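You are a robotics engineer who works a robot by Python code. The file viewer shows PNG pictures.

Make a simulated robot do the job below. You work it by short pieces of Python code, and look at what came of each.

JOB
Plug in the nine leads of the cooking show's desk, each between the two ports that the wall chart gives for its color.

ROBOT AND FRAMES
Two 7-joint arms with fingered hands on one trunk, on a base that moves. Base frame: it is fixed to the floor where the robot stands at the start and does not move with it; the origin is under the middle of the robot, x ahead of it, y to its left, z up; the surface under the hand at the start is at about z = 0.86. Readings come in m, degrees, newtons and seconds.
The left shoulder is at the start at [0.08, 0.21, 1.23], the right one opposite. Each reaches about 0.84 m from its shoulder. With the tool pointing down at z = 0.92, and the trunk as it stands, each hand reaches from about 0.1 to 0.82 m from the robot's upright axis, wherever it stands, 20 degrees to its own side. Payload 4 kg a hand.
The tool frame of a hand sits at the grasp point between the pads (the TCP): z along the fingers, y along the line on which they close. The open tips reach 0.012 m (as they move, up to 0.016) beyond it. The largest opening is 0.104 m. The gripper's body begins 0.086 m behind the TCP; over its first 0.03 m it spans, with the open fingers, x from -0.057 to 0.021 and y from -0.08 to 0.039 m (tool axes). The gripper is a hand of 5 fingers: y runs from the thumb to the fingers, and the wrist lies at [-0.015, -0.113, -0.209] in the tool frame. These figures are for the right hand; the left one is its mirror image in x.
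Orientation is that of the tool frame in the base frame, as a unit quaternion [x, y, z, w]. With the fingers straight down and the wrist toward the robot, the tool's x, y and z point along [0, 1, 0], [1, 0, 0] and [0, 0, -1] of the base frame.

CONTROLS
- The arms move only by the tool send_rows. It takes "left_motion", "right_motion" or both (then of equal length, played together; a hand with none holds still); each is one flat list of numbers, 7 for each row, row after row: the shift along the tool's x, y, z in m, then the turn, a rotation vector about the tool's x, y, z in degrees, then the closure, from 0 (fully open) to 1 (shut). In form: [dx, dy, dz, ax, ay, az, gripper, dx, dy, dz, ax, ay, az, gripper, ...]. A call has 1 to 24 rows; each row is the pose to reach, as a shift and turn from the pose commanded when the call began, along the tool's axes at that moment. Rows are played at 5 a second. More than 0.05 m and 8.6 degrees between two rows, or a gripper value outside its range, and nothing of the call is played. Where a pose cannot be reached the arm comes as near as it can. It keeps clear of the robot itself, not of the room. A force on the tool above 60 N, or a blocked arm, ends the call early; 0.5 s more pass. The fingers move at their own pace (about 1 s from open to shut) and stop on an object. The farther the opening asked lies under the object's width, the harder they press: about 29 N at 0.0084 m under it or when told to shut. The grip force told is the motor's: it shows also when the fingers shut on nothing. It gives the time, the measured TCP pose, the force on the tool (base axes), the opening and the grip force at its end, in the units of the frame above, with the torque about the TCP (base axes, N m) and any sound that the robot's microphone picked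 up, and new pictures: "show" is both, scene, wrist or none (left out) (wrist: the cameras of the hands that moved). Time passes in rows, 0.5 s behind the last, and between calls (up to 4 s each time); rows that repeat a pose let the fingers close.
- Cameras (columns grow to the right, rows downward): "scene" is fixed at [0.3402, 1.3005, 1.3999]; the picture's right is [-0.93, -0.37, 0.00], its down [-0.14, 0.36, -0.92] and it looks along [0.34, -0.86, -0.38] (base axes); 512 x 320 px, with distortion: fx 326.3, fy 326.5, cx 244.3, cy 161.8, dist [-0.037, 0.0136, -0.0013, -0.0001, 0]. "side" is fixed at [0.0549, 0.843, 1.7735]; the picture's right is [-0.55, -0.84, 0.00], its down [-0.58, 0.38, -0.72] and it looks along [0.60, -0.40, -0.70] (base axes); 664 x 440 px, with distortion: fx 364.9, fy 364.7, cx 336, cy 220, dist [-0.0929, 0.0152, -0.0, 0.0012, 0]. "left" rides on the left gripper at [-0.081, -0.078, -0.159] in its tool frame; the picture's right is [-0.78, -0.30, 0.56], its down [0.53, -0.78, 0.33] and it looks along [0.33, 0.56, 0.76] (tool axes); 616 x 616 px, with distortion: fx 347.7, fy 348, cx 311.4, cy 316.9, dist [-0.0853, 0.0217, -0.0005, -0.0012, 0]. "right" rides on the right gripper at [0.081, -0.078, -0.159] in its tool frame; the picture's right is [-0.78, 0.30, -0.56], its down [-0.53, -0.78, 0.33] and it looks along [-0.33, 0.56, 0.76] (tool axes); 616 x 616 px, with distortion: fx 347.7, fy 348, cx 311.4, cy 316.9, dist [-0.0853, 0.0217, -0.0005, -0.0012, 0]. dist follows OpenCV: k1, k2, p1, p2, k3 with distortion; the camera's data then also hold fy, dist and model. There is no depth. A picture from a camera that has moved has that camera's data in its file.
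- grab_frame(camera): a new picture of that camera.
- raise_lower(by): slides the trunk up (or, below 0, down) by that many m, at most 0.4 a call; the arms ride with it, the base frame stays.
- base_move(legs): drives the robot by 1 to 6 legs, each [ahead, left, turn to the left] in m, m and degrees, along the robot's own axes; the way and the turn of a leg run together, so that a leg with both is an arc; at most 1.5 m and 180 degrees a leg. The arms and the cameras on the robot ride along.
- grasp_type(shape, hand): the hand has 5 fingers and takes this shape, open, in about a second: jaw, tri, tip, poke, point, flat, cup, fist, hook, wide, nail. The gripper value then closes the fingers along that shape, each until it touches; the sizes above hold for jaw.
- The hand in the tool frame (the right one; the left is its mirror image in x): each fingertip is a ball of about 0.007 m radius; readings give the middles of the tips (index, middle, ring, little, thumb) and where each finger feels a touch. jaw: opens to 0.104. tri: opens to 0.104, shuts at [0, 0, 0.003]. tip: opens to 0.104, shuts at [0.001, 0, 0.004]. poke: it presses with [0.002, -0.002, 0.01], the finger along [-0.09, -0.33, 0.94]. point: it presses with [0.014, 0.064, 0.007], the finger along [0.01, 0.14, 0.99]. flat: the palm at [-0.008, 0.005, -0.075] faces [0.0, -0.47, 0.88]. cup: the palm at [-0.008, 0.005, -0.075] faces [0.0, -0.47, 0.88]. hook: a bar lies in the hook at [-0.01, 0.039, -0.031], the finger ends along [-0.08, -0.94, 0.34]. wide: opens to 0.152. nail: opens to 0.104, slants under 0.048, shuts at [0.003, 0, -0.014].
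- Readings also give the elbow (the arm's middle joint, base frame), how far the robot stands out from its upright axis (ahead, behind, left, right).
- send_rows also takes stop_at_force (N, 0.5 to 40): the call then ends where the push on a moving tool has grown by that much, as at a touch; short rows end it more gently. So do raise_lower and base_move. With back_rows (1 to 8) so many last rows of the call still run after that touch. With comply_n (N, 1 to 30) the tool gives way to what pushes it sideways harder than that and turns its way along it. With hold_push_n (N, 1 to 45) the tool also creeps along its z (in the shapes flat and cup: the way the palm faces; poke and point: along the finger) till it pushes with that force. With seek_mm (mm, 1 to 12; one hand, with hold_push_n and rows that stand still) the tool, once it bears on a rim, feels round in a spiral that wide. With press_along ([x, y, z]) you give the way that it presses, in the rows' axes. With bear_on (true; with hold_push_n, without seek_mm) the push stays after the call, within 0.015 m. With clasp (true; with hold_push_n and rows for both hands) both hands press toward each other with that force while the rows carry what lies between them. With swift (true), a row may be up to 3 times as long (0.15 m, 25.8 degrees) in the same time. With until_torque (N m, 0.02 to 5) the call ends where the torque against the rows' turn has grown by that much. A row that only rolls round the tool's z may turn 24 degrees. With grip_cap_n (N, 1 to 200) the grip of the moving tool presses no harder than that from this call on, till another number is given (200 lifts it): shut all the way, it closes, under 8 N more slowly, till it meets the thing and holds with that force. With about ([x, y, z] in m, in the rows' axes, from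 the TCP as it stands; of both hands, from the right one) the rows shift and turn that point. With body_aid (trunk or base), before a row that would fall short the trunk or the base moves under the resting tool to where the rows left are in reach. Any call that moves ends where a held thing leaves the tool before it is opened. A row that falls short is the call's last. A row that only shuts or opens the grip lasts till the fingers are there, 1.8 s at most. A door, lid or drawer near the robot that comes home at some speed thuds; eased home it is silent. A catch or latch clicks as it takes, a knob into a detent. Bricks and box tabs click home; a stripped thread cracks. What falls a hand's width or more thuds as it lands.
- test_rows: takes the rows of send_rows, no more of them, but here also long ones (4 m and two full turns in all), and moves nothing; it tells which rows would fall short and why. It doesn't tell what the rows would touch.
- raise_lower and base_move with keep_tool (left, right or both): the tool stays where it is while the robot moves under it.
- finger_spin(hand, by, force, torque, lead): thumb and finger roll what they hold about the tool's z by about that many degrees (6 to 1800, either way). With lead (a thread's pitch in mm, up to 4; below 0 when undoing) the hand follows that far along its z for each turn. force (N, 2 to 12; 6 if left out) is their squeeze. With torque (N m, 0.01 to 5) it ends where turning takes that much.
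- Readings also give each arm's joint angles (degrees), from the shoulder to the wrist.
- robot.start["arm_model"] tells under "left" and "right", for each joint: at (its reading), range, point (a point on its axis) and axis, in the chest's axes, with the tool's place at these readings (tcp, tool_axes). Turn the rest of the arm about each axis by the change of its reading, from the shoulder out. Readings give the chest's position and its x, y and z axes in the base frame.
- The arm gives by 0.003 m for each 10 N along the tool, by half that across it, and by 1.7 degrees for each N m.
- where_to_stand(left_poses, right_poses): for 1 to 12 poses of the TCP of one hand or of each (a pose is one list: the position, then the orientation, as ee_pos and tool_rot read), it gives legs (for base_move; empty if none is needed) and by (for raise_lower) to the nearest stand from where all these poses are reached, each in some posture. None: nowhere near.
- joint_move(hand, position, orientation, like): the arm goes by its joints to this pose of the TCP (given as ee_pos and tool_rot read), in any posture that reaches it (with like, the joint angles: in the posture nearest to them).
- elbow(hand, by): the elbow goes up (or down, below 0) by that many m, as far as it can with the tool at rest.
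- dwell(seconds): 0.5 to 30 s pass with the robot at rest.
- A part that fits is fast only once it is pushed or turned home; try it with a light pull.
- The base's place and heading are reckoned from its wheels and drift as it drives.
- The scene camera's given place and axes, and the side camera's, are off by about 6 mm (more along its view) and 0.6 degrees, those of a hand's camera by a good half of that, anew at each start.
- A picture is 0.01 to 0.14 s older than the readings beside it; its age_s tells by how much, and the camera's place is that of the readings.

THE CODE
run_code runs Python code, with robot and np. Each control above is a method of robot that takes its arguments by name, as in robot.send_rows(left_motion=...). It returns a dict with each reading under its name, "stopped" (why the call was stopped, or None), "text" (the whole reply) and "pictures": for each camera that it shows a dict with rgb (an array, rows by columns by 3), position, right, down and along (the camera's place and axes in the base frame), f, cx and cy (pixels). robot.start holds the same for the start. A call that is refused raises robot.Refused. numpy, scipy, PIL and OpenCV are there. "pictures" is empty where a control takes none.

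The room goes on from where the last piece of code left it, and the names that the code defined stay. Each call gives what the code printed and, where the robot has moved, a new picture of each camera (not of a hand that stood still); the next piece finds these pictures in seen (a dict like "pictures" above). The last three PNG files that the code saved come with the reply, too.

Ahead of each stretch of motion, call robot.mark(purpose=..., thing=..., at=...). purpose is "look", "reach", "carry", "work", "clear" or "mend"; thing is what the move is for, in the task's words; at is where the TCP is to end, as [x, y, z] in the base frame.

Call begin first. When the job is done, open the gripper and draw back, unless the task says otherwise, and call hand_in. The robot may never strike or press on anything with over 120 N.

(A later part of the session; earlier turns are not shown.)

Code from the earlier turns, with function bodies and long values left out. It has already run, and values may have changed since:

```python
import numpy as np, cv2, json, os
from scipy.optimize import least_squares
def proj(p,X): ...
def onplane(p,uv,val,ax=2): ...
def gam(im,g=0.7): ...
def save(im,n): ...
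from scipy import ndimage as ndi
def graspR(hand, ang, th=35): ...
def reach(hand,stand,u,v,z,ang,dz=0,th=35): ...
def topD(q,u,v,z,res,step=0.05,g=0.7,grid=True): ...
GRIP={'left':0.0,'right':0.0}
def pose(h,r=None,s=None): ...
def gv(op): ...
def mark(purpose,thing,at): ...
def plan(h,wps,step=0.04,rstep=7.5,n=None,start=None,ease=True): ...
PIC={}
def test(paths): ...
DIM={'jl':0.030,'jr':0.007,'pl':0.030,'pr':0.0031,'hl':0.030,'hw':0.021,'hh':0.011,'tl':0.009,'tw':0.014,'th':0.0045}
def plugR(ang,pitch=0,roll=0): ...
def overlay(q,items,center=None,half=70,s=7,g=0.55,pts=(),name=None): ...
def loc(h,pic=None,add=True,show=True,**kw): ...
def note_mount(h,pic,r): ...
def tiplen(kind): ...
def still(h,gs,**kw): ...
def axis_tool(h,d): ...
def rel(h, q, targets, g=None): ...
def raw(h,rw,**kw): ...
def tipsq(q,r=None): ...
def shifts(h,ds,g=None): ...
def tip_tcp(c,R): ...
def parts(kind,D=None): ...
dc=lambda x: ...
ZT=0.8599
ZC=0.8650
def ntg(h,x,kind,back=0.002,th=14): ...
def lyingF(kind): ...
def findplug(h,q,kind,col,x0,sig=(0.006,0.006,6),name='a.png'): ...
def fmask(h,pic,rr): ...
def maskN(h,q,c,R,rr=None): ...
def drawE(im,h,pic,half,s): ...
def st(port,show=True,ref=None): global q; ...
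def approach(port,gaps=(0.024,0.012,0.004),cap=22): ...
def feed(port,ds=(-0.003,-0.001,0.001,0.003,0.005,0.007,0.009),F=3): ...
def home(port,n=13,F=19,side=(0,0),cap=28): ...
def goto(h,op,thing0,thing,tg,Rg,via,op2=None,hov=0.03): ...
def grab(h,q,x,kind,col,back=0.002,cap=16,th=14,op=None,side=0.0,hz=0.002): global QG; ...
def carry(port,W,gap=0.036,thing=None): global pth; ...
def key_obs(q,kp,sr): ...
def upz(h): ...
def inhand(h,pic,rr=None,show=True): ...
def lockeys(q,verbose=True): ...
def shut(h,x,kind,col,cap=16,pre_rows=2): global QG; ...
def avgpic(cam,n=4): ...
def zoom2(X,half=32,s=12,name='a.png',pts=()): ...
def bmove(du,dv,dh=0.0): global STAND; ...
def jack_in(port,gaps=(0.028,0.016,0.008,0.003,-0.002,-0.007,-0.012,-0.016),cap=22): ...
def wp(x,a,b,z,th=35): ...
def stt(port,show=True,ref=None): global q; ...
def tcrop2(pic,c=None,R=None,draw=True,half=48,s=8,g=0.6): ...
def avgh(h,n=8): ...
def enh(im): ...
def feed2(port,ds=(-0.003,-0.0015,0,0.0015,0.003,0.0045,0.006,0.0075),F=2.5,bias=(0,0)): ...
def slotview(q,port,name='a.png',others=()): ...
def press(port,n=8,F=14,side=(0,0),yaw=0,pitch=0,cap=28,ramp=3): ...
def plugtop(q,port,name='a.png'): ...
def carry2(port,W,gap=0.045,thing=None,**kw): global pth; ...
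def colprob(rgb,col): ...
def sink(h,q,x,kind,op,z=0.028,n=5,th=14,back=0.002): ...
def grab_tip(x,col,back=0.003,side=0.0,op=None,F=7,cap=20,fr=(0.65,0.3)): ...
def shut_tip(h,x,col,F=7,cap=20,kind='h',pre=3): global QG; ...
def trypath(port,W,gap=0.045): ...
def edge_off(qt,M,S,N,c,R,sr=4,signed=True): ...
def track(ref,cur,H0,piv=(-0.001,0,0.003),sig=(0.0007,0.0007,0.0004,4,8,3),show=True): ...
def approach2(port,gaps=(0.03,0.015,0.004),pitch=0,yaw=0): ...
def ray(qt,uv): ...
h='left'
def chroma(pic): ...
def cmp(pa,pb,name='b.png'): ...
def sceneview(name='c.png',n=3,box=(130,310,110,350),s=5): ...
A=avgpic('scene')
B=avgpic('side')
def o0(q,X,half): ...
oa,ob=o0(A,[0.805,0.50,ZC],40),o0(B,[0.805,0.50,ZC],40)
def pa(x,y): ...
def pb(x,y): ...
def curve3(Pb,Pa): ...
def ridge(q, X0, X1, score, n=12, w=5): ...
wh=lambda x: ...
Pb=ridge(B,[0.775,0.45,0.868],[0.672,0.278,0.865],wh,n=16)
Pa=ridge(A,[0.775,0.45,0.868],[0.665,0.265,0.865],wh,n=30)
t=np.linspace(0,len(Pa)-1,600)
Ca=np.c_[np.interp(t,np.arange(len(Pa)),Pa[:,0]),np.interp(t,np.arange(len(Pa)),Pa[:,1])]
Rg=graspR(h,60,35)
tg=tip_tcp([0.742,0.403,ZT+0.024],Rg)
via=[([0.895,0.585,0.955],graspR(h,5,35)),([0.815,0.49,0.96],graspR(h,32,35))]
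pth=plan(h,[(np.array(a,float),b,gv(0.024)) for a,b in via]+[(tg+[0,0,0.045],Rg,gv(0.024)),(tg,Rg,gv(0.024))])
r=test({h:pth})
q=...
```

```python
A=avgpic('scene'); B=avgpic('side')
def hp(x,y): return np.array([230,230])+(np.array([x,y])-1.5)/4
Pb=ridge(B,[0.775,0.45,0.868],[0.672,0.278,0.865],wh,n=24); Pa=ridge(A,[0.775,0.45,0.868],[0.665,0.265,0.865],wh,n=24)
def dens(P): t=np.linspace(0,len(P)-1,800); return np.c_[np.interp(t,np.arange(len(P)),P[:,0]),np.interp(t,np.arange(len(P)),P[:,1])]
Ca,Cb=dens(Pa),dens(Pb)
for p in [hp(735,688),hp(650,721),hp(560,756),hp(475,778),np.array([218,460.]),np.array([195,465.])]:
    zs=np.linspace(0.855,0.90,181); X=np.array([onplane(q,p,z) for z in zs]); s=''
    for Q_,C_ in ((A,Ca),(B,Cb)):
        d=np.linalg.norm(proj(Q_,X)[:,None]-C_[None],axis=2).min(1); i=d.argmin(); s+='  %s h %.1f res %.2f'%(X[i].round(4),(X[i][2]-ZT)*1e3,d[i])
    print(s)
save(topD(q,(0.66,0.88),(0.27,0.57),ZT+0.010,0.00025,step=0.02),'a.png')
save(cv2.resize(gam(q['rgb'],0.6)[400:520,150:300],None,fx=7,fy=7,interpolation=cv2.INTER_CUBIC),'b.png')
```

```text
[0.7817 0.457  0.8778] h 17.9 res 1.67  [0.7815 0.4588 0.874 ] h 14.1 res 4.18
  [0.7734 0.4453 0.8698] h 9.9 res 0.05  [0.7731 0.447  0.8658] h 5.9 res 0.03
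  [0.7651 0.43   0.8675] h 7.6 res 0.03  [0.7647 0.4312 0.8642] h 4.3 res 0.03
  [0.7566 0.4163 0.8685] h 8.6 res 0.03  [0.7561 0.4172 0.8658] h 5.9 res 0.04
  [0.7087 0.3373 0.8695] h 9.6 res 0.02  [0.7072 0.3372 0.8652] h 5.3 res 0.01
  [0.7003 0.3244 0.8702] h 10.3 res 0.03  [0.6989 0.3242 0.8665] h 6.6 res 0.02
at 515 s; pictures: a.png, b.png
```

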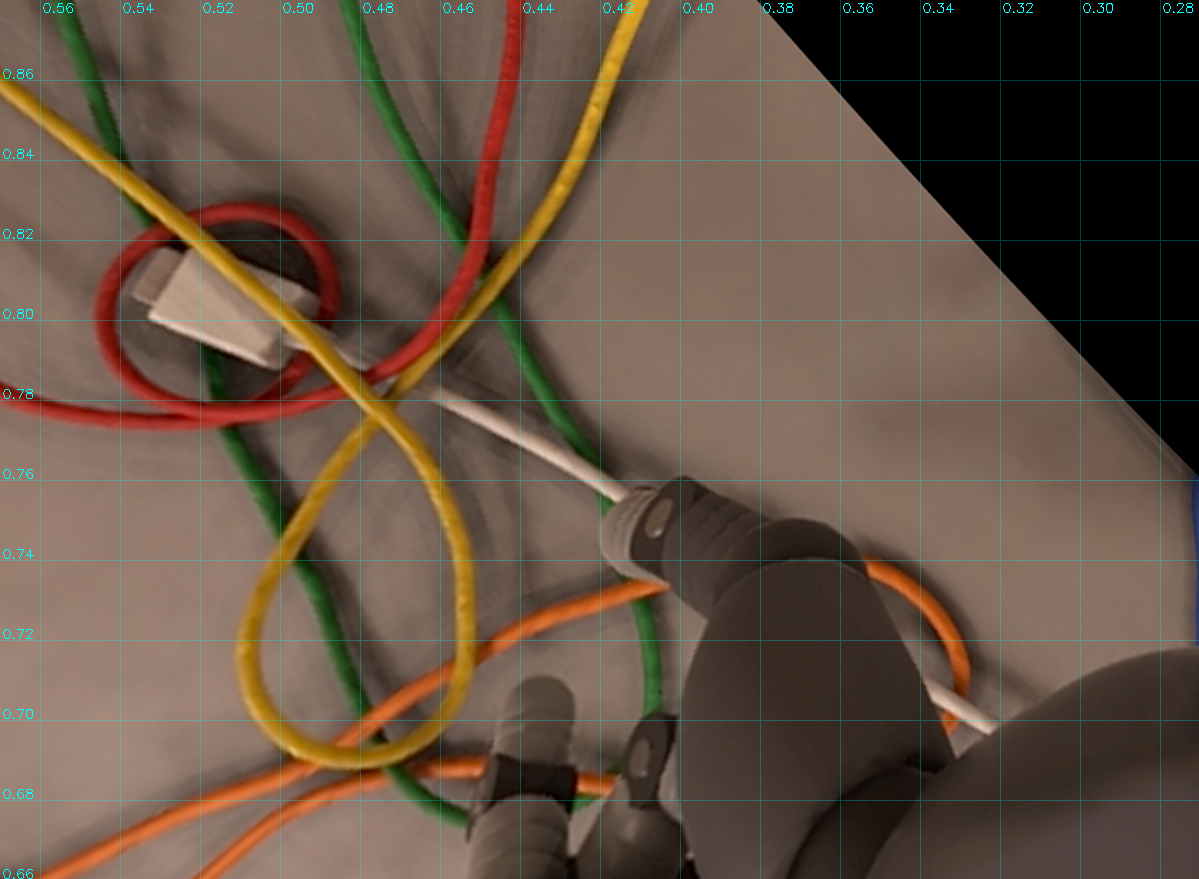

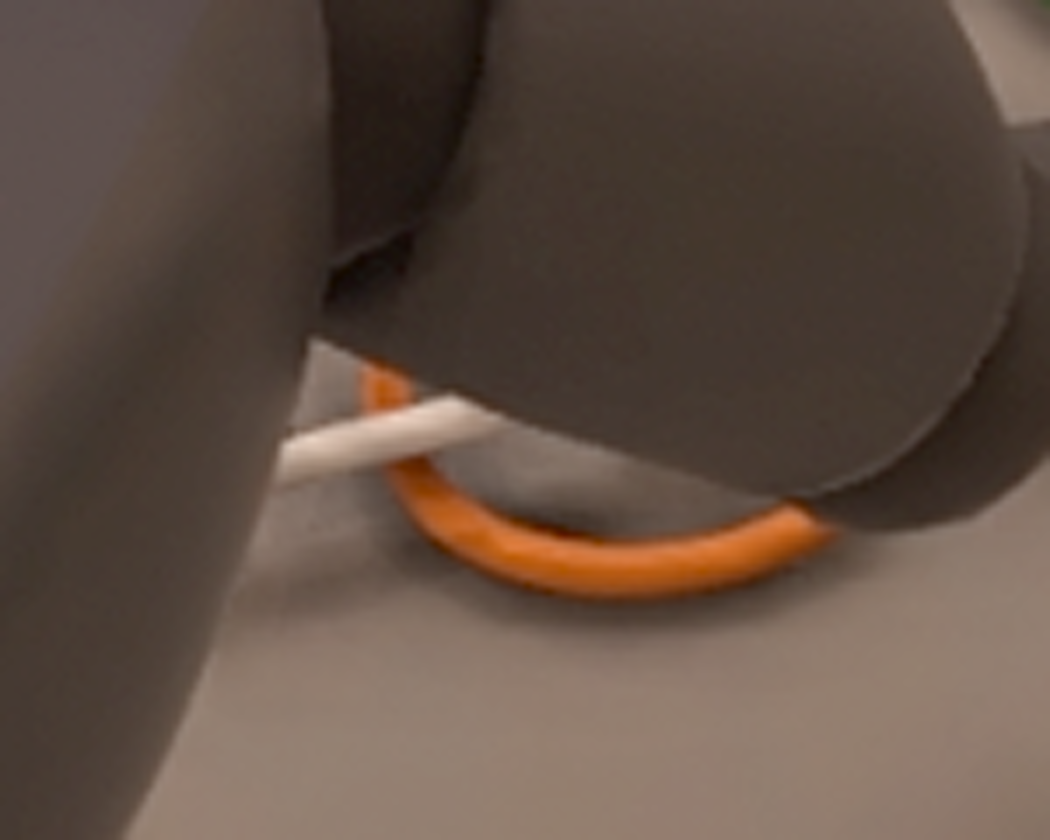

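```python
xc=np.array([0.7744,0.4524,61.])
g=gv(0.011)
T=[wp(xc,-0.034,0,0.052),wp(xc,-0.024,0,0.034),wp(xc,-0.013,0,0.021),wp(xc,-0.003,0,0.0165),wp(xc,0,0,0.0125),wp(xc,0,0,0.0108)]
rw=rel(h,q,T,g); print(robot.test_rows(left_motion=rw)['text'][:200])
mark('reach','white lead',T[-1][0])
r=raw(h,rw); note_mount(h,PIC[h],r); avgh(h,3); q=loc(h,add=False)
print(r['left_fingertips'],r.get('left_touch'))
overlay(q,[],center=np.array([0.78,0.462,0.868]),half=90,s=6,name='a.png',pts=tipsq(q))
zoom2([0.775,0.452,ZC+0.005],half=26,s=14,name='b.png')
```

```text
every row is in reach
left fingertips at the last pose, as now bent (base frame): [[0.616, 0.638, 0.869], [0.63, 0.597, 0.906], [0.628, 0.578, 0.904], [0.627, 0.566, 0.903], [0.654, 0.628, 0.87]]
left t 516.4 pos [0.6351, 0.6307, 0.8732] F [0.1, 0.2, 0.0] M [0.06, 0.03, 0.0] open 0.0093 grip 0.0 q [-33.5, 30.9, 55.4, 83.6, -75.3, -98.0, 131.8] elb [0.4839, 0.2913, 0.9623]
  stopped: None {"left joints allow a turn about the tool's z of": [170.0, -190.0]}
   D [0.7746 0.4499 0.8732] F desk [0.1 0.2 0. ]
left 2 
   view shift mm [0. 0. 0.] deg [0. 0. 0.]
[[-0.0004, 0.0119, 0.0045], [0.0088, -0.0033, -0.0469], [0.0248, -0.0072, -0.055], [0.0355, -0.0077, -0.0614], [0.0, -0.0126, 0.0028]] None
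crop origin 246 292 scale 6
at 517 s; pictures: scene, left, side, a.png, b.png
```

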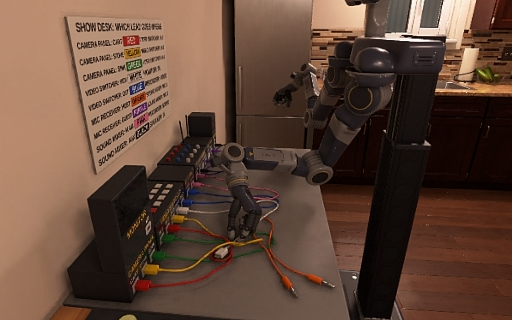

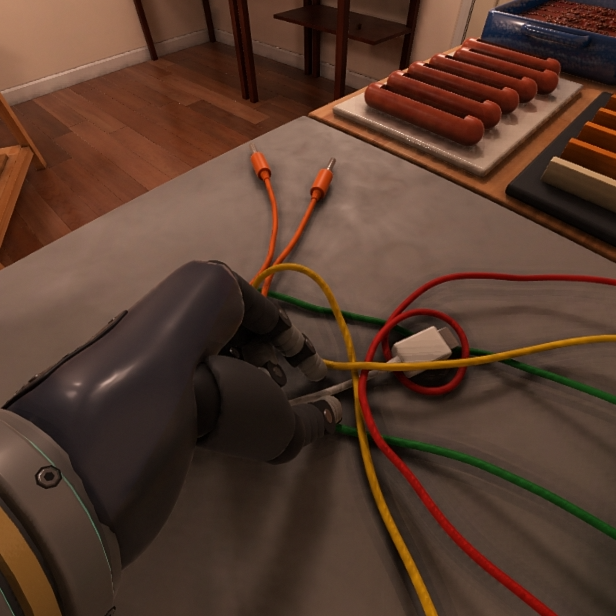

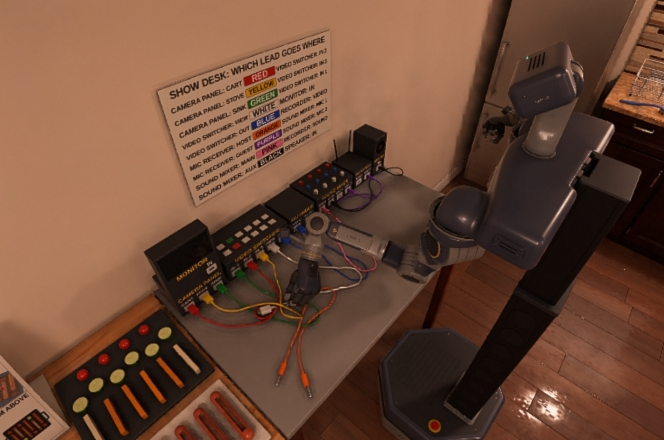

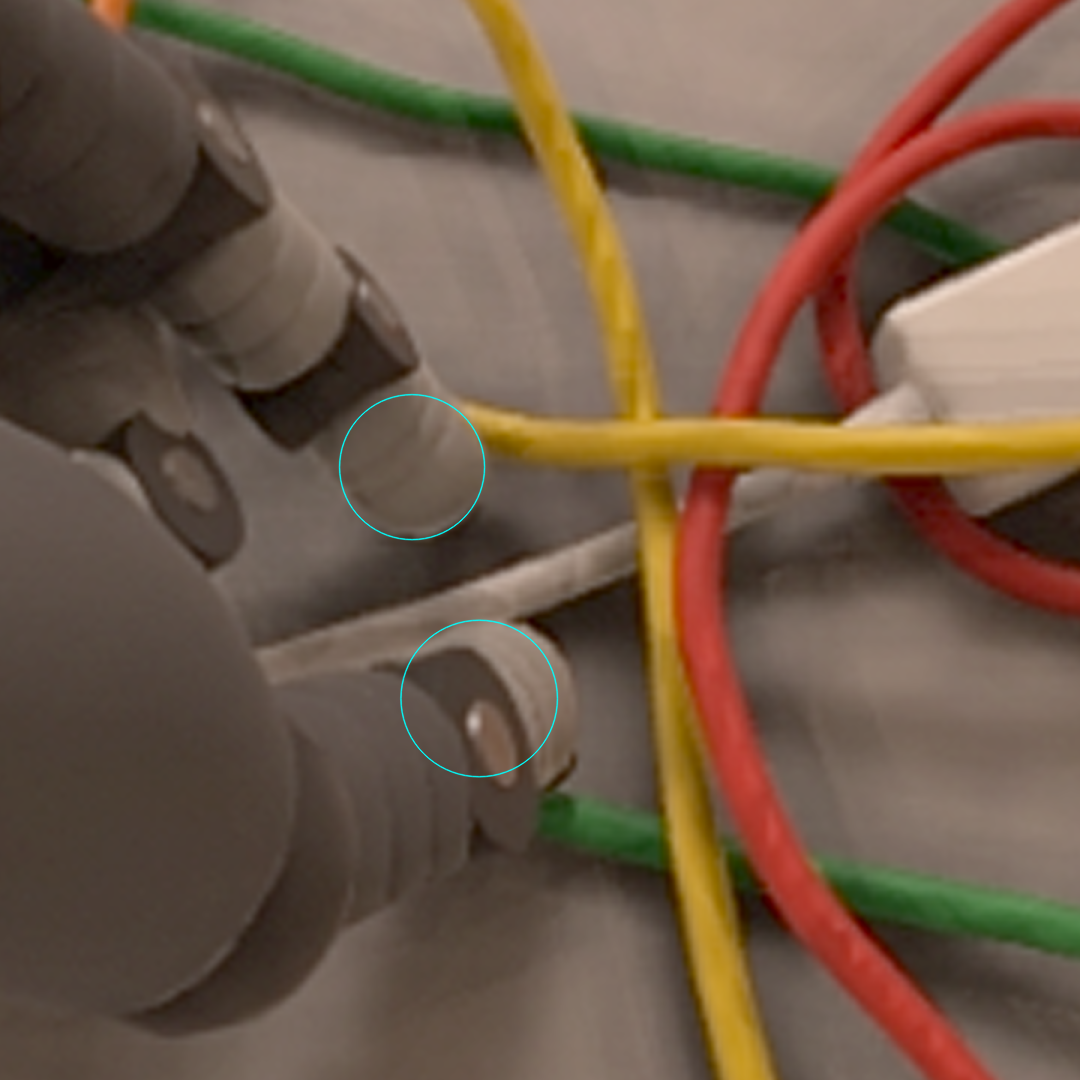

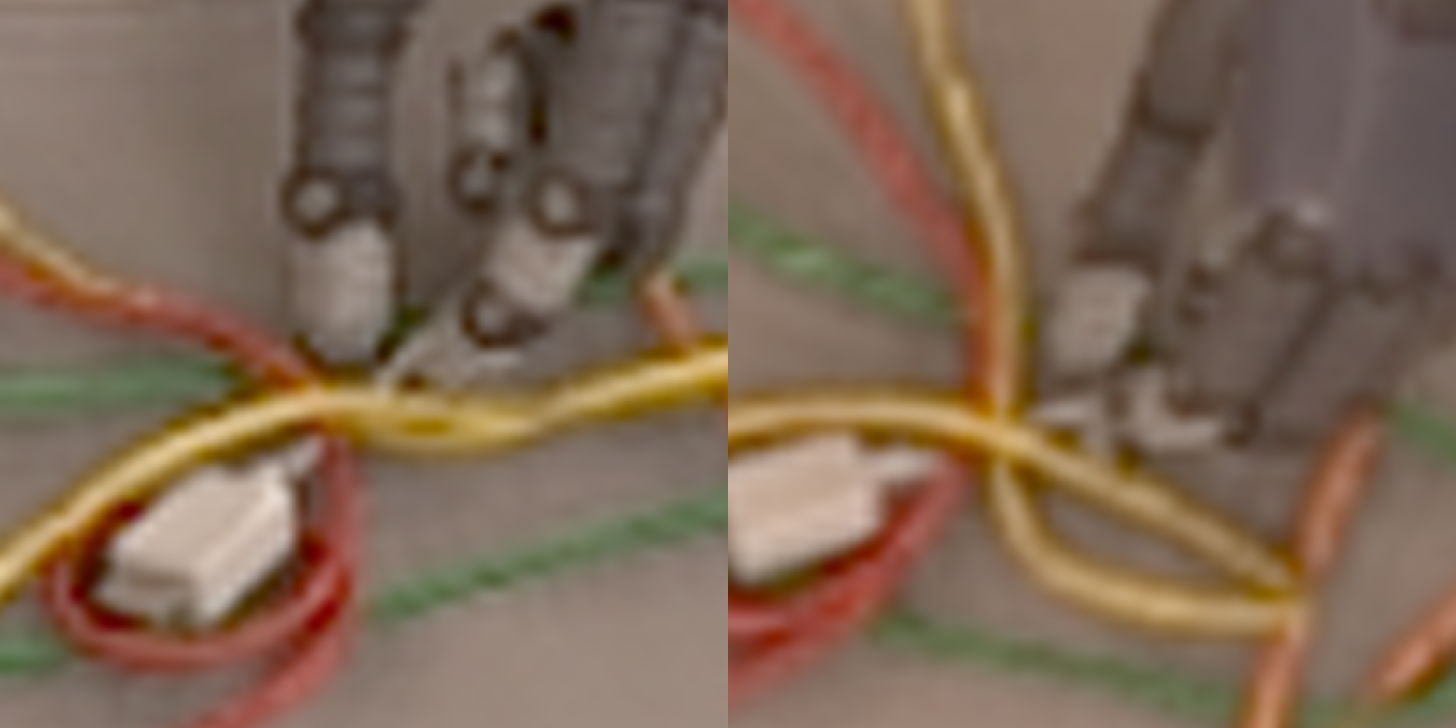

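```python
g=GRIP[h]
r=still(h,[g,g,1,1,1],hold_push_n=3,press_along=axis_tool(h,[0,0,-1]),grip_cap_n=16); note_mount(h,PIC[h],r); avgh(h,3); q=loc(h,add=False)
print(r['left_fingertips'],r.get('left_touch'))
overlay(q,[],center=np.array([0.78,0.462,0.868]),half=90,s=6,name='a.png',pts=tipsq(q))
```

```text
left t 518.2 pos [0.6336, 0.6317, 0.8721] F [-0.8, 0.8, 2.8] M [0.03, -0.04, -0.01] open 0.0 grip 15.9 q [-33.6, 30.7, 55.5, 83.5, -75.1, -97.9, 132.1] elb [0.4806, 0.2956, 0.959]
  stopped: None {'left_mean force': [0.31, -0.16, 1.94], 'right_mean force': [-0.06, 0.01, -0.08], "left joints allow a turn about the tool's z of": [170.0, -190.0]}
   D [0.7734 0.4513 0.8721] tips [-0.0018, 0.0023, 0.0046] [-0.0004, -0.0046, 0.0032]
left 2 
   view shift mm [0. 0. 0.] deg [0. 0. 0.]
[[-0.0018, 0.0023, 0.0046], [0.0085, -0.0039, -0.0502], [0.0249, -0.0073, -0.058], [0.0354, -0.0075, -0.0639], [-0.0004, -0.0046, 0.0032]] None
crop origin 247 291 scale 6
at 518 s; pictures: scene, left, side, a.png
```

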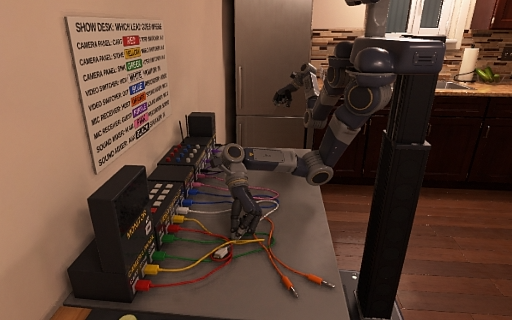

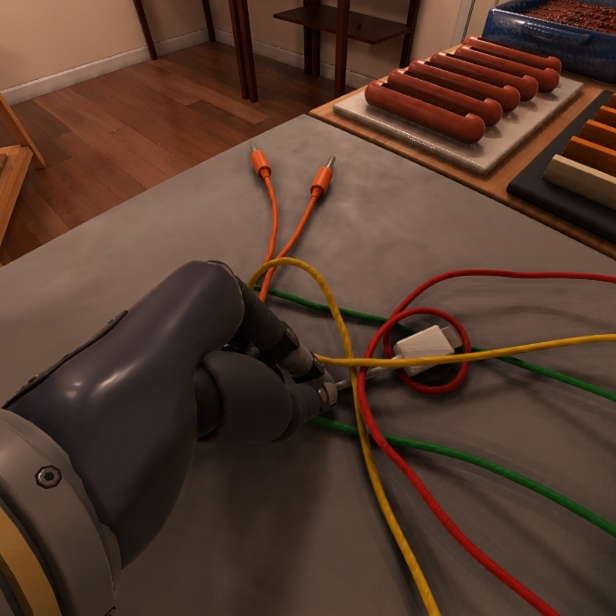

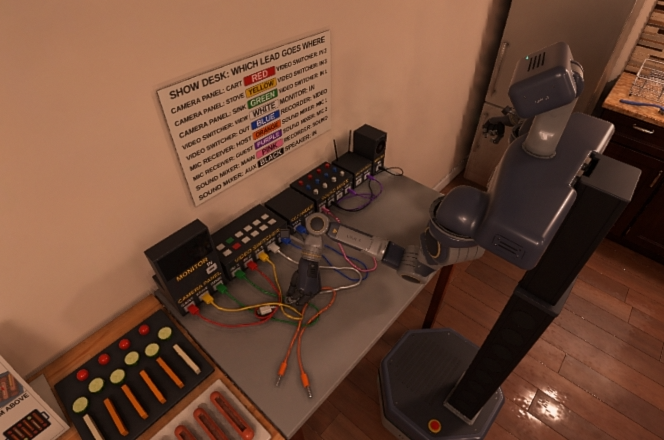

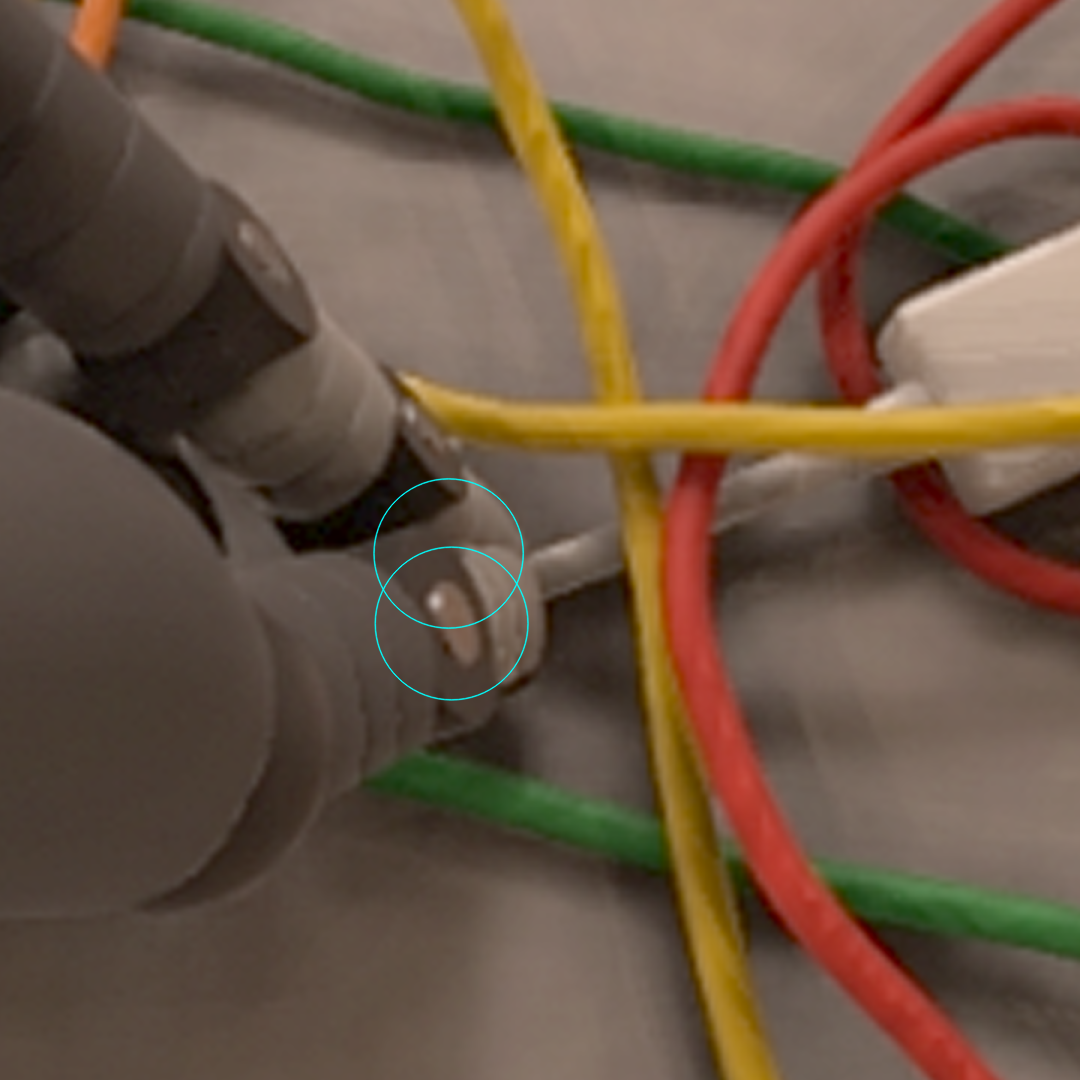

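```python
d=np.array([np.cos(np.radians(62)),np.sin(np.radians(62)),0])
mark('work','white lead, draw the plug out from under the other leads',pose(h)[0]-0.07*d)
Pprev=q
r=raw(h,shifts(h,[-0.001*d+[0,0,0.002],-0.008*d+[0,0,0.004],-0.016*d+[0,0,0.006]]),stop_at_force=4); note_mount(h,PIC[h],r); avgh(h,3); q=loc(h,add=False)
print(r['left_fingertips'],r.get('left_touch'))
save(np.hstack([topD(q_,(0.73,0.85),(0.40,0.56),ZT+0.010,0.0002,step=0.02) for q_ in (Pprev,q)]),'a.png')
```

```text
left t 519.5 pos [0.6316, 0.6157, 0.8769] F [-0.3, 0.2, -0.1] M [-0.01, -0.02, -0.01] open 0.0 grip 15.7 q [-36.6, 29.6, 55.4, 86.0, -74.8, -100.6, 132.2] elb [0.4744, 0.284, 0.9599]
  stopped: None {"left joints allow a turn about the tool's z of": [270.0, -190.0]}
   D [0.7673 0.4363 0.8769] F desk [-0.2  0.3 -0.1]
left 2 
   view shift mm [0. 0. 0.] deg [0. 0. 0.]
[[-0.0014, 0.0007, 0.0033], [0.0081, -0.0025, -0.0583], [0.0244, -0.0051, -0.0661], [0.0371, -0.0044, -0.0713], [0.0026, -0.0031, 0.0033]] None
at 520 s; pictures: scene, left, side, a.png
```

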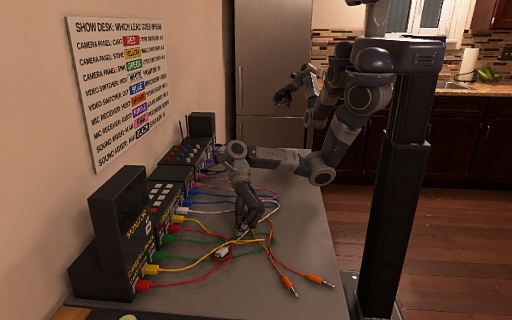

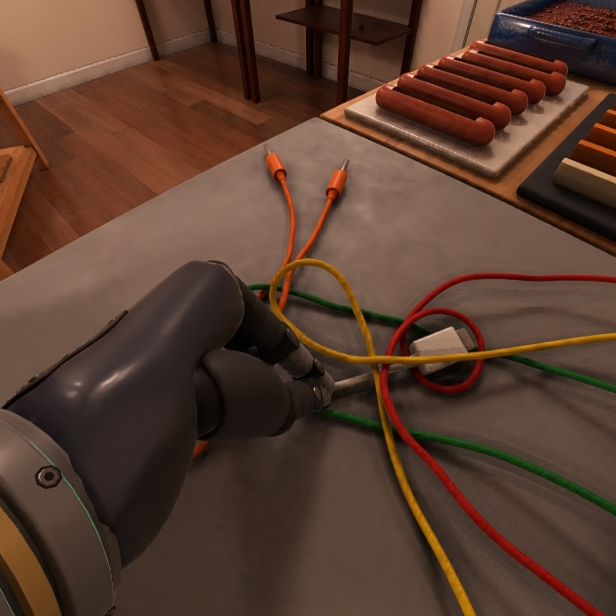

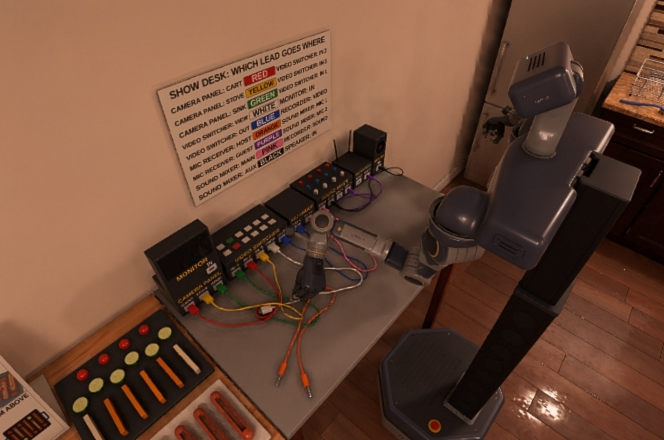

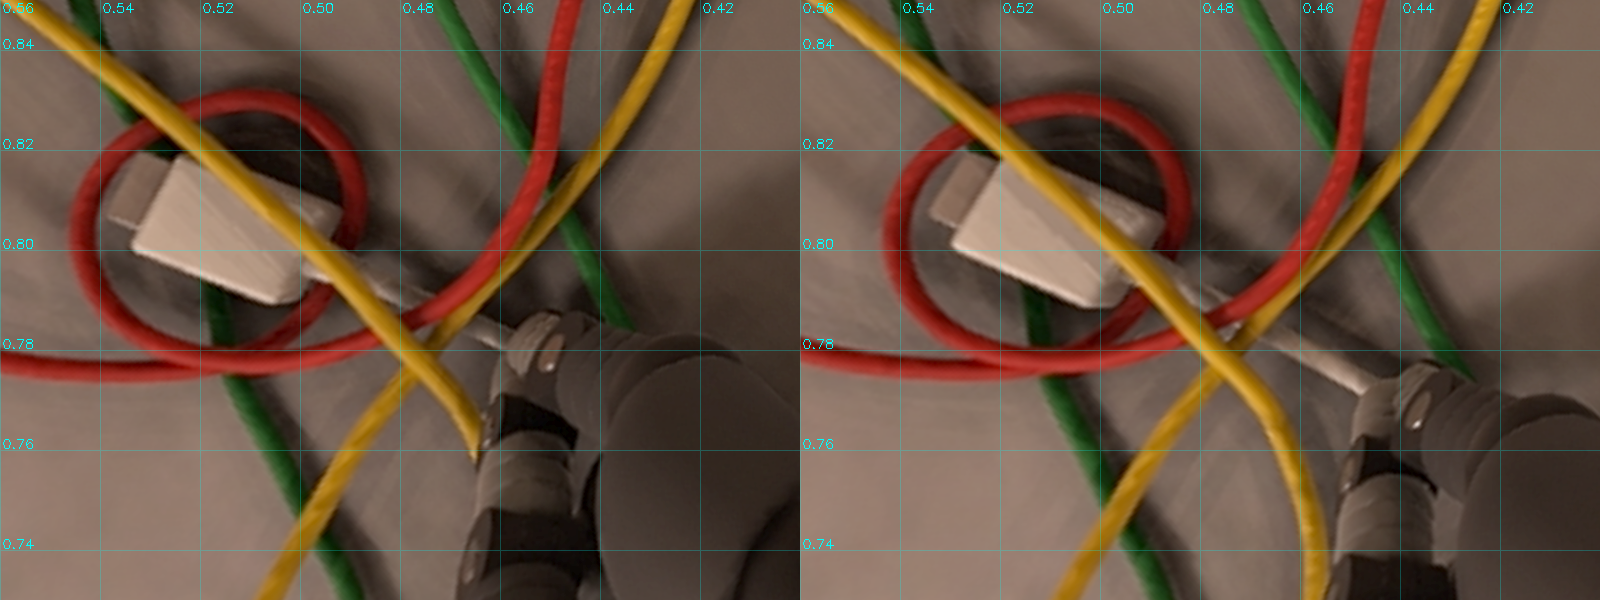

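```python
zoom2([0.768,0.437,ZC+0.008],half=24,s=16,name='b.png')
overlay(q,[],center=np.array([0.768,0.44,0.872]),half=60,s=9,name='a.png',pts=tipsq(q))
print([ (X.round(4)) for X,_ in tipsq(q)])
```

```text
crop origin 261 326 scale 9
[array([0.7681, 0.4389, 0.8756]), array([0.7698, 0.4342, 0.8733])]
at 523 s; pictures: b.png, a.png
```

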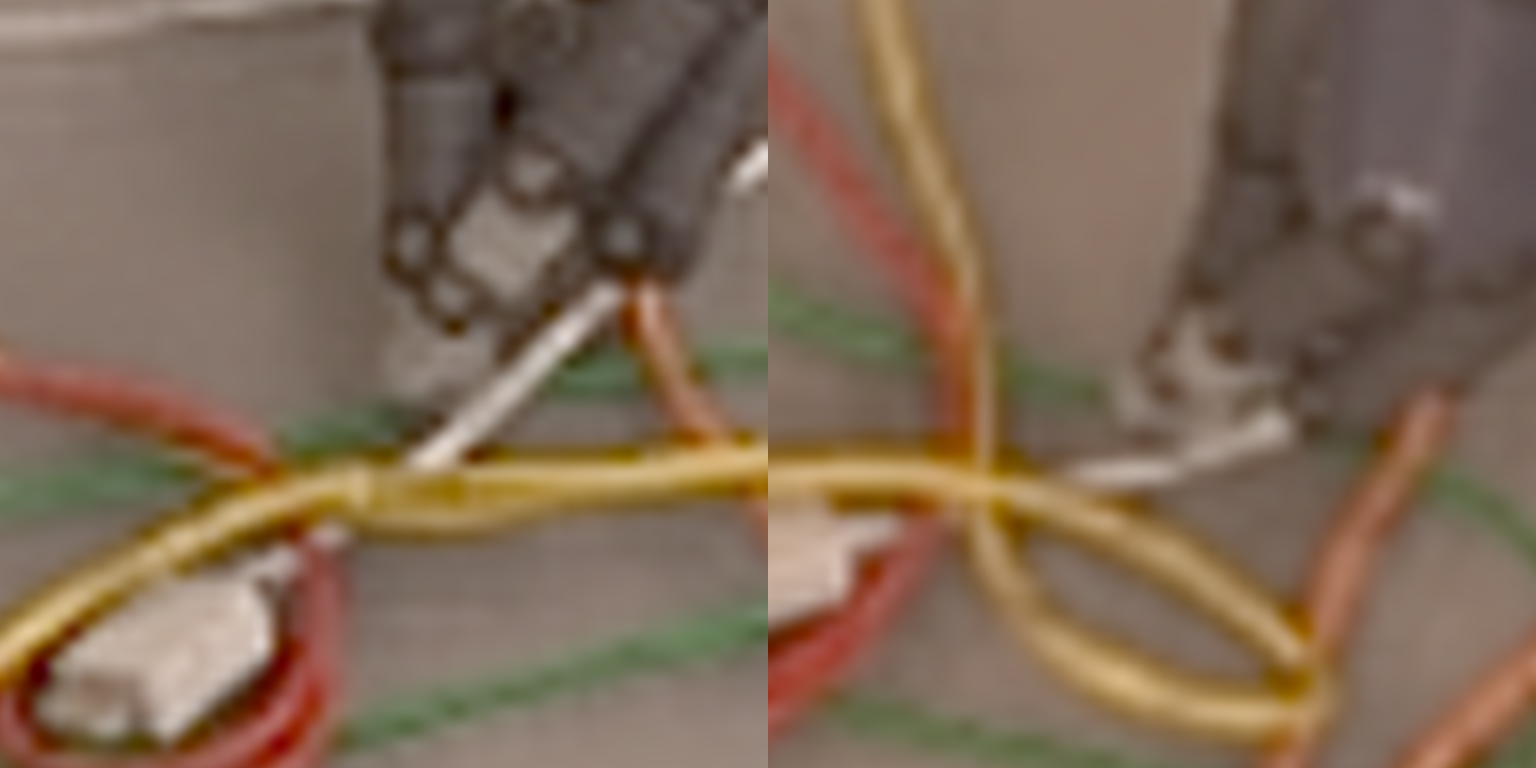

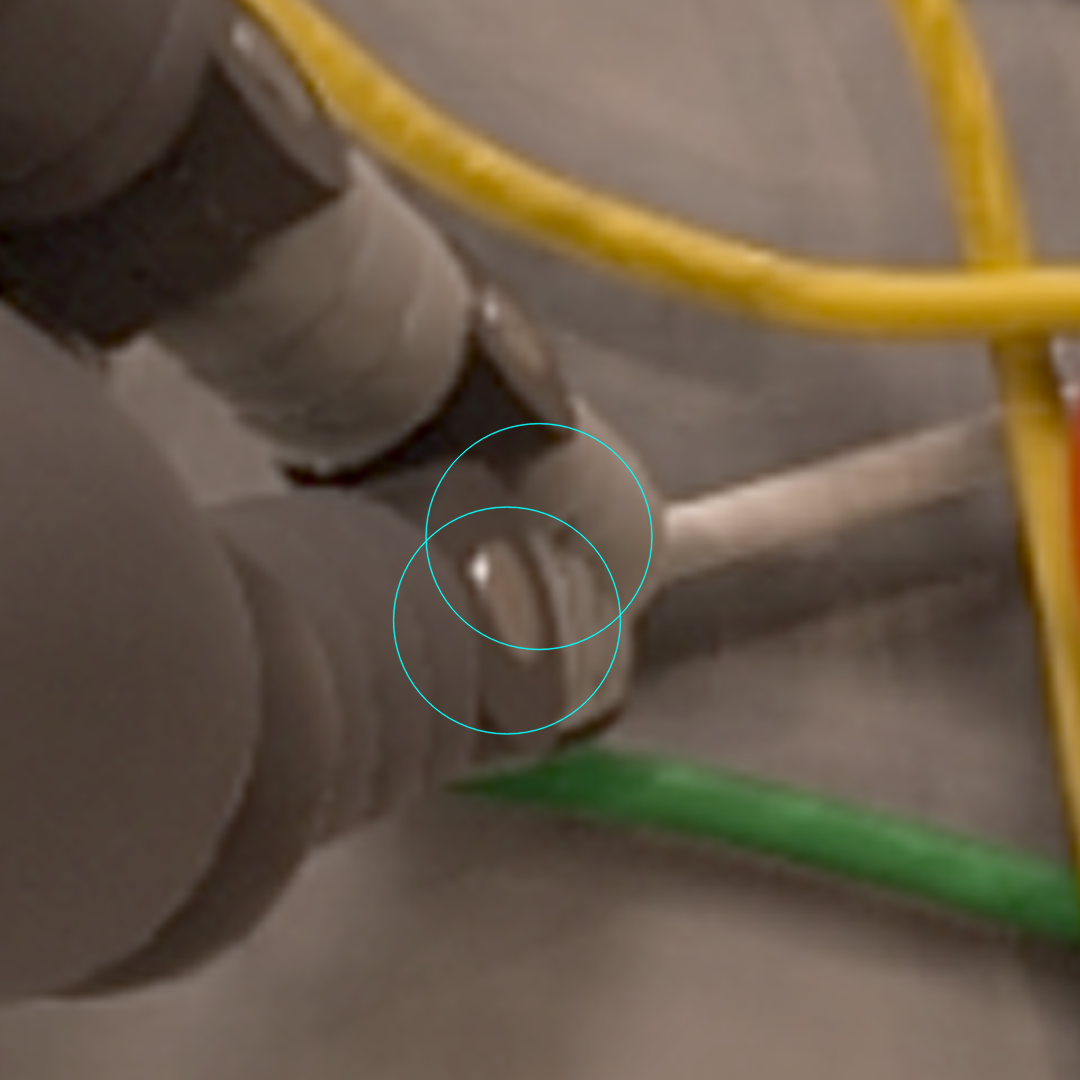

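```python
Q1=q; A=avgpic('scene',6); B=avgpic('side',6)
C0=np.array([0.804,0.511,0.870])
im1=overlay(Q1,[],center=C0,half=56,s=9,g=0.6); im2=overlay(A,[],center=C0,half=21,s=24,g=0.6); im3=overlay(B,[],center=C0,half=21,s=24,g=0.6)
save(im1,'a.png'); save(im2,'b.png'); save(im3,'c.png'); print(Q1['position'],DIM,tiplen('h'))
```

```text
crop origin 384 291 scale 9
crop origin 198 232 scale 24
crop origin 244 287 scale 24
[0.8214 0.3774 1.0557] {'jl': 0.03, 'jr': 0.0065, 'pl': 0.03, 'pr': 0.0032, 'hl': 0.0298, 'hw': 0.021, 'hh': 0.011, 'tl': 0.0088, 'tw': 0.014, 'th': 0.0045} 0.0237
at 526 s; pictures: a.png, b.png, c.png
```

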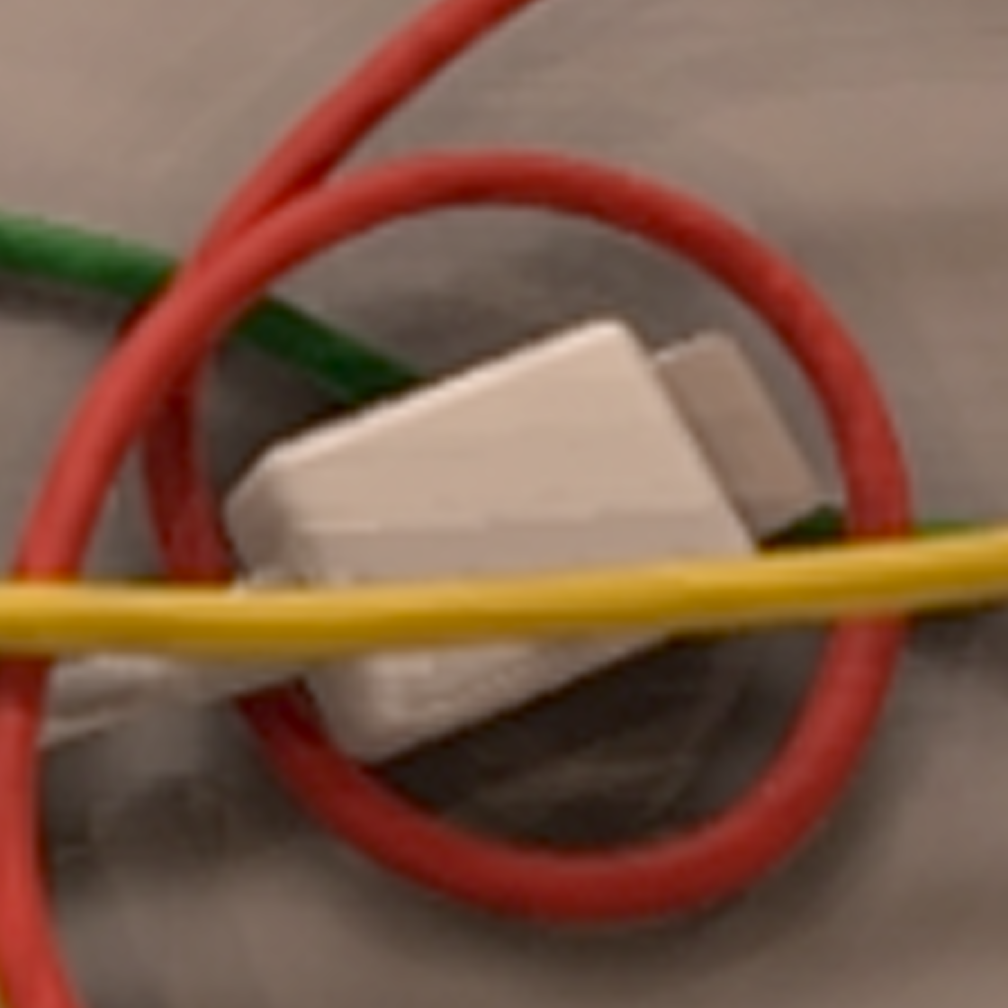

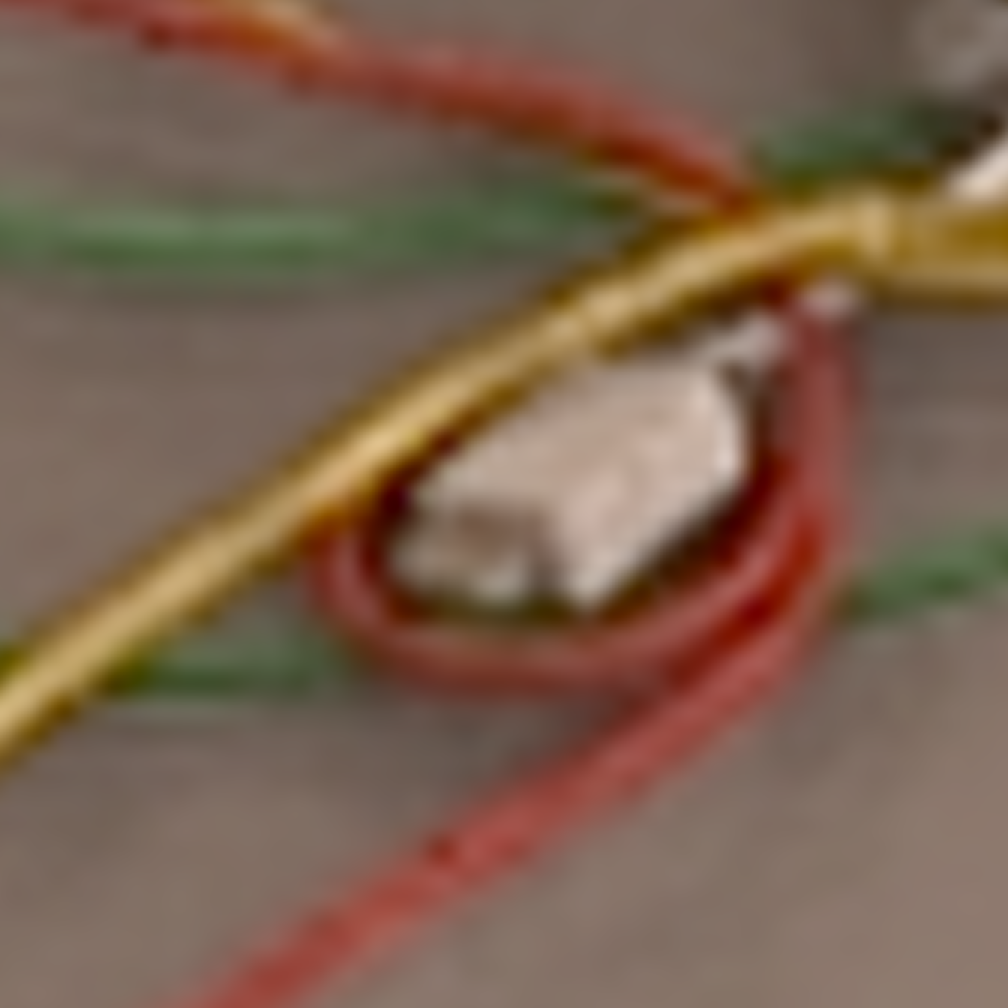

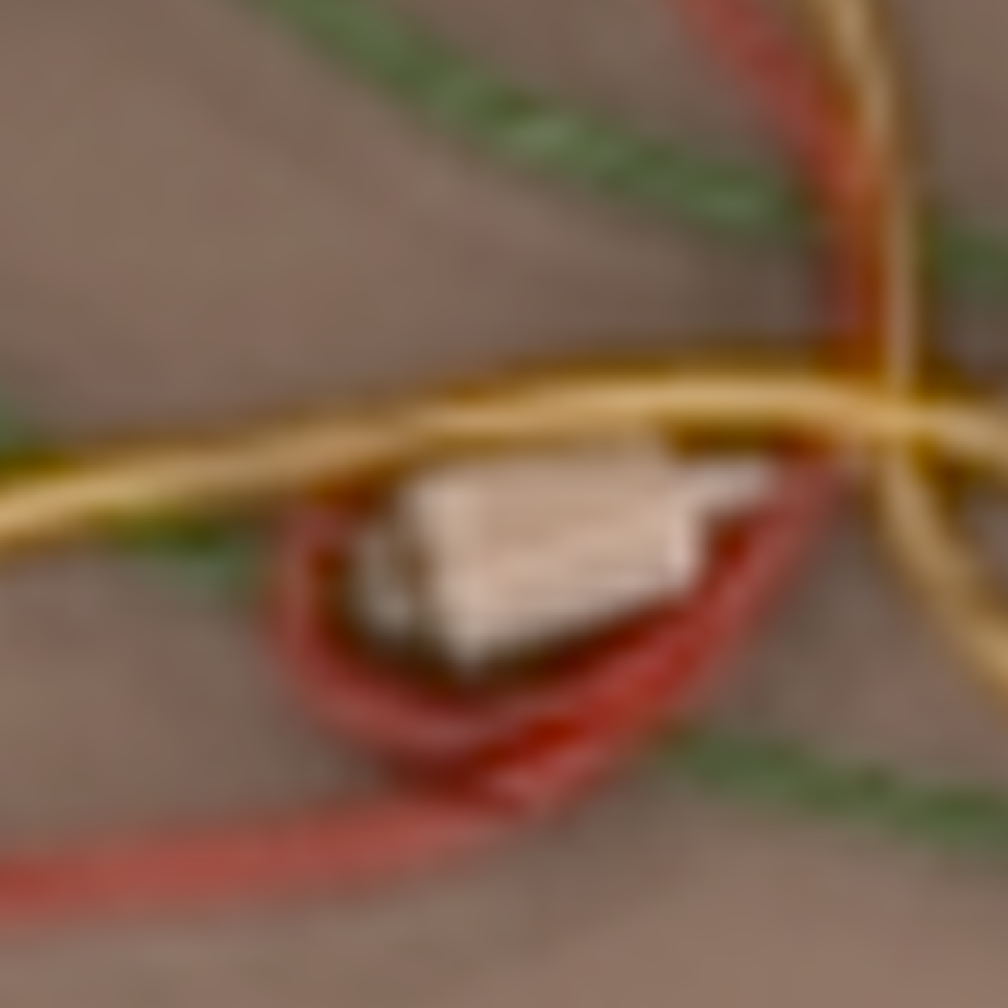

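```python
def unz(P,org,s): return np.array(org)+(np.array(P,float)-(s-1)/2)/s
def hulld(uv,P):
    hl=cv2.convexHull(uv.astype(np.float32)); return np.array([cv2.pointPolygonTest(hl,(float(a),float(b)),True) for a,b in P])
body=parts('r')[0]; tong=parts('h')[1]; print(np.abs(tong).max(0),tong.min(0))
obsW=[(Q1,body,unz([(300,434),(400,388),(500,352),(580,323),(680,408),(745,530),(650,642),(550,688),(450,733),(380,762),(322,712),(236,500),(232,560),(255,464)],(384,291),9),0.2),
      (Q1,tong,unz([(680,343),(735,345),(770,415),(808,490),(790,524)],(384,291),9),0.3),
      (A,body,unz([(745,420),(740,485),(660,555),(590,612),(415,490),(470,435),(660,365)],(198,232),24),0.5),
      (B,body,unz([(470,668),(570,635),(670,600),(700,540),(405,500),(425,590),(480,462)],(244,287),24),0.5)]
def fW(x): return x[:3],plugR(x[3],x[4],x[5])
def resW(x):
    c,R=fW(x); out=[]
    for i,(Q_,pt,P,sg) in enumerate(obsW):
        off=np.zeros(2) if i<2 else x[6+2*(i-2):8+2*(i-2)]
        out.append(hulld((proj(Q_,pt@R.T+c)+off)*20,P*20)/20/sg)
    return np.concatenate(out+[x[6:]/0.4])
sol=least_squares(resW,np.r_[0.805,0.510,0.870,68,0,0,0,0,0,0],x_scale=[1e-3]*3+[3]*3+[0.4]*4,diff_step=None,jac=lambda x:np.array([(resW(x+e)-resW(x-e))/(2*e.sum()) for e in np.diag([1e-4]*3+[0.3]*3+[0.05]*4)]).T)
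xw=sol.x; print(xw.round(4),'h',(xw[2]-ZT)*1e3,'sd',np.sqrt(np.diag(np.linalg.inv(sol.jac.T@sol.jac))).round(4)); print(sol.fun.round(1))
c,R=fW(xw)
save(overlay(Q1,[('h',c,R)],center=C0,half=56,s=9,g=0.6),'a.png'); save(np.hstack([overlay(A,[('h',c,R)],center=C0,half=21,s=18,g=0.6),overlay(B,[('h',c,R)],center=C0,half=21,s=18,g=0.6)]),'b.png')
# strands
def strand(Ph,Q_,Ps,zr=(0.86,0.90)):
    Cs=dens(Ps); out=[]
    for p in Ph:
        zs=np.linspace(*zr,161); X=np.array([onplane(Q1,p,z) for z in zs]); d=np.linalg.norm(proj(Q_,X)[:,None]-Cs[None],axis=2).min(1); i=d.argmin(); out.append(X[i]); print('  ',X[i].round(4),'h %.1f'%((X[i][2]-ZT)*1e3),'plug frame',(plugR(xw[3]).T@(X[i]-c)*1e3).round(1),d[i].round(2))
    return np.array(out)
print('yellow'); Yh=unz([(20,620),(200,620),(400,612),(600,600),(800,585),(1000,566)],(384,291),9)
_=strand(Yh,A,unz([(0,720),(150,610),(300,500),(450,395),(600,310),(750,245),(860,228),(1000,235)],(198,232),24))
_=strand(Yh,B,unz([(0,520),(150,487),(300,458),(450,422),(600,398),(750,390),(900,415),(1000,440)],(244,287),24))
print('red'); _=strand(unz([(250,260),(380,190),(520,178),(700,228),(840,380),(880,500)],(384,291),9),A,unz([(830,330),(810,480),(750,570),(650,635),(520,665),(400,650),(340,590),(335,540)],(198,232),24))
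```

```text
[0.0237 0.007  0.0022] [ 0.0149 -0.007  -0.0022]
[ 0.8037  0.5062  0.8718 67.4023  0.0932  7.6959  1.6646  0.1416  0.11    1.6655] h 11.90849141502226 sd [0.0001 0.0004 0.0005 0.3056 0.7336 1.0344 0.2376 0.2998 0.2332 0.2574]
[-1.6 -3.6 -0.4  1.1 -7.4  0.2 -0.1 -0.   0.5 -0.5 -3.3  4.5 -3.3  0.9  2.9 -0.6  3.3  4.5 -2.1 -2.4 -2.2 -1.3 -0.3 -0.3 -0.3 -0.9 -1.5 -1.5 -1.8 -0.4 -0.2
 -1.1  0.4  4.2  0.4  0.3  4.2]
crop origin 384 291 scale 9
crop origin 198 232 scale 18
crop origin 244 287 scale 18
yellow
   [0.7858 0.4749 0.8798] h 19.9 plug frame [-35.8   4.5   7.9] 0.03
   [0.7943 0.4828 0.8798] h 19.9 plug frame [-25.2  -0.3   7.9] 0.03
   [0.8034 0.4921 0.8798] h 19.9 plug frame [-13.1  -5.2   7.9] 0.05
   [0.8125 0.5023 0.879 ] h 19.1 plug frame [-0.2 -9.6  7.2] 0.04
   [0.8217 0.5136 0.8775] h 17.6 plug frame [ 13.7 -13.8   5.7] 0.03
   [0.8312 0.5256 0.8758] h 15.9 plug frame [ 28.5 -17.9   3.9] 0.02
   [0.785  0.4772 0.8755] h 15.6 plug frame [-33.9   6.2   3.7] 0.04
   [0.7939 0.4843 0.8772] h 17.3 plug frame [-24.    0.6   5.4] 0.03
   [0.8032 0.4938 0.8772] h 17.3 plug frame [-11.7  -4.3   5.4] 0.02
   [0.8124 0.5043 0.8762] h 16.3 plug frame [ 1.6 -8.7  4.4] 0.03
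   [0.8218 0.5159 0.8745] h 14.6 plug frame [ 15.9 -12.9   2.7] 0.03
   [0.8314 0.5283 0.8725] h 12.6 plug frame [ 31.  -17.    0.7] 0.04
red
   [0.7784 0.5157 0.87  ] h 10.1 plug frame [-0.9 27.1 -1.8] 0.01
   [0.7825 0.5255 0.8728] h 12.9 plug frame [ 9.7 27.   0.9] 0.03
   [0.7896 0.533  0.8735] h 13.6 plug frame [19.3 23.3  1.7] 0.05
   [0.8017 0.5381 0.8738] h 13.9 plug frame [28.7 14.1  1.9] 0.07
   [0.8158 0.5328 0.8742] h 14.3 plug frame [29.2 -0.9  2.4] 0.02
   [0.8226 0.524  0.8765] h 16.6 plug frame [ 23.7 -10.6   4.7] 0.77
at 526 s; pictures: a.png, b.png
```

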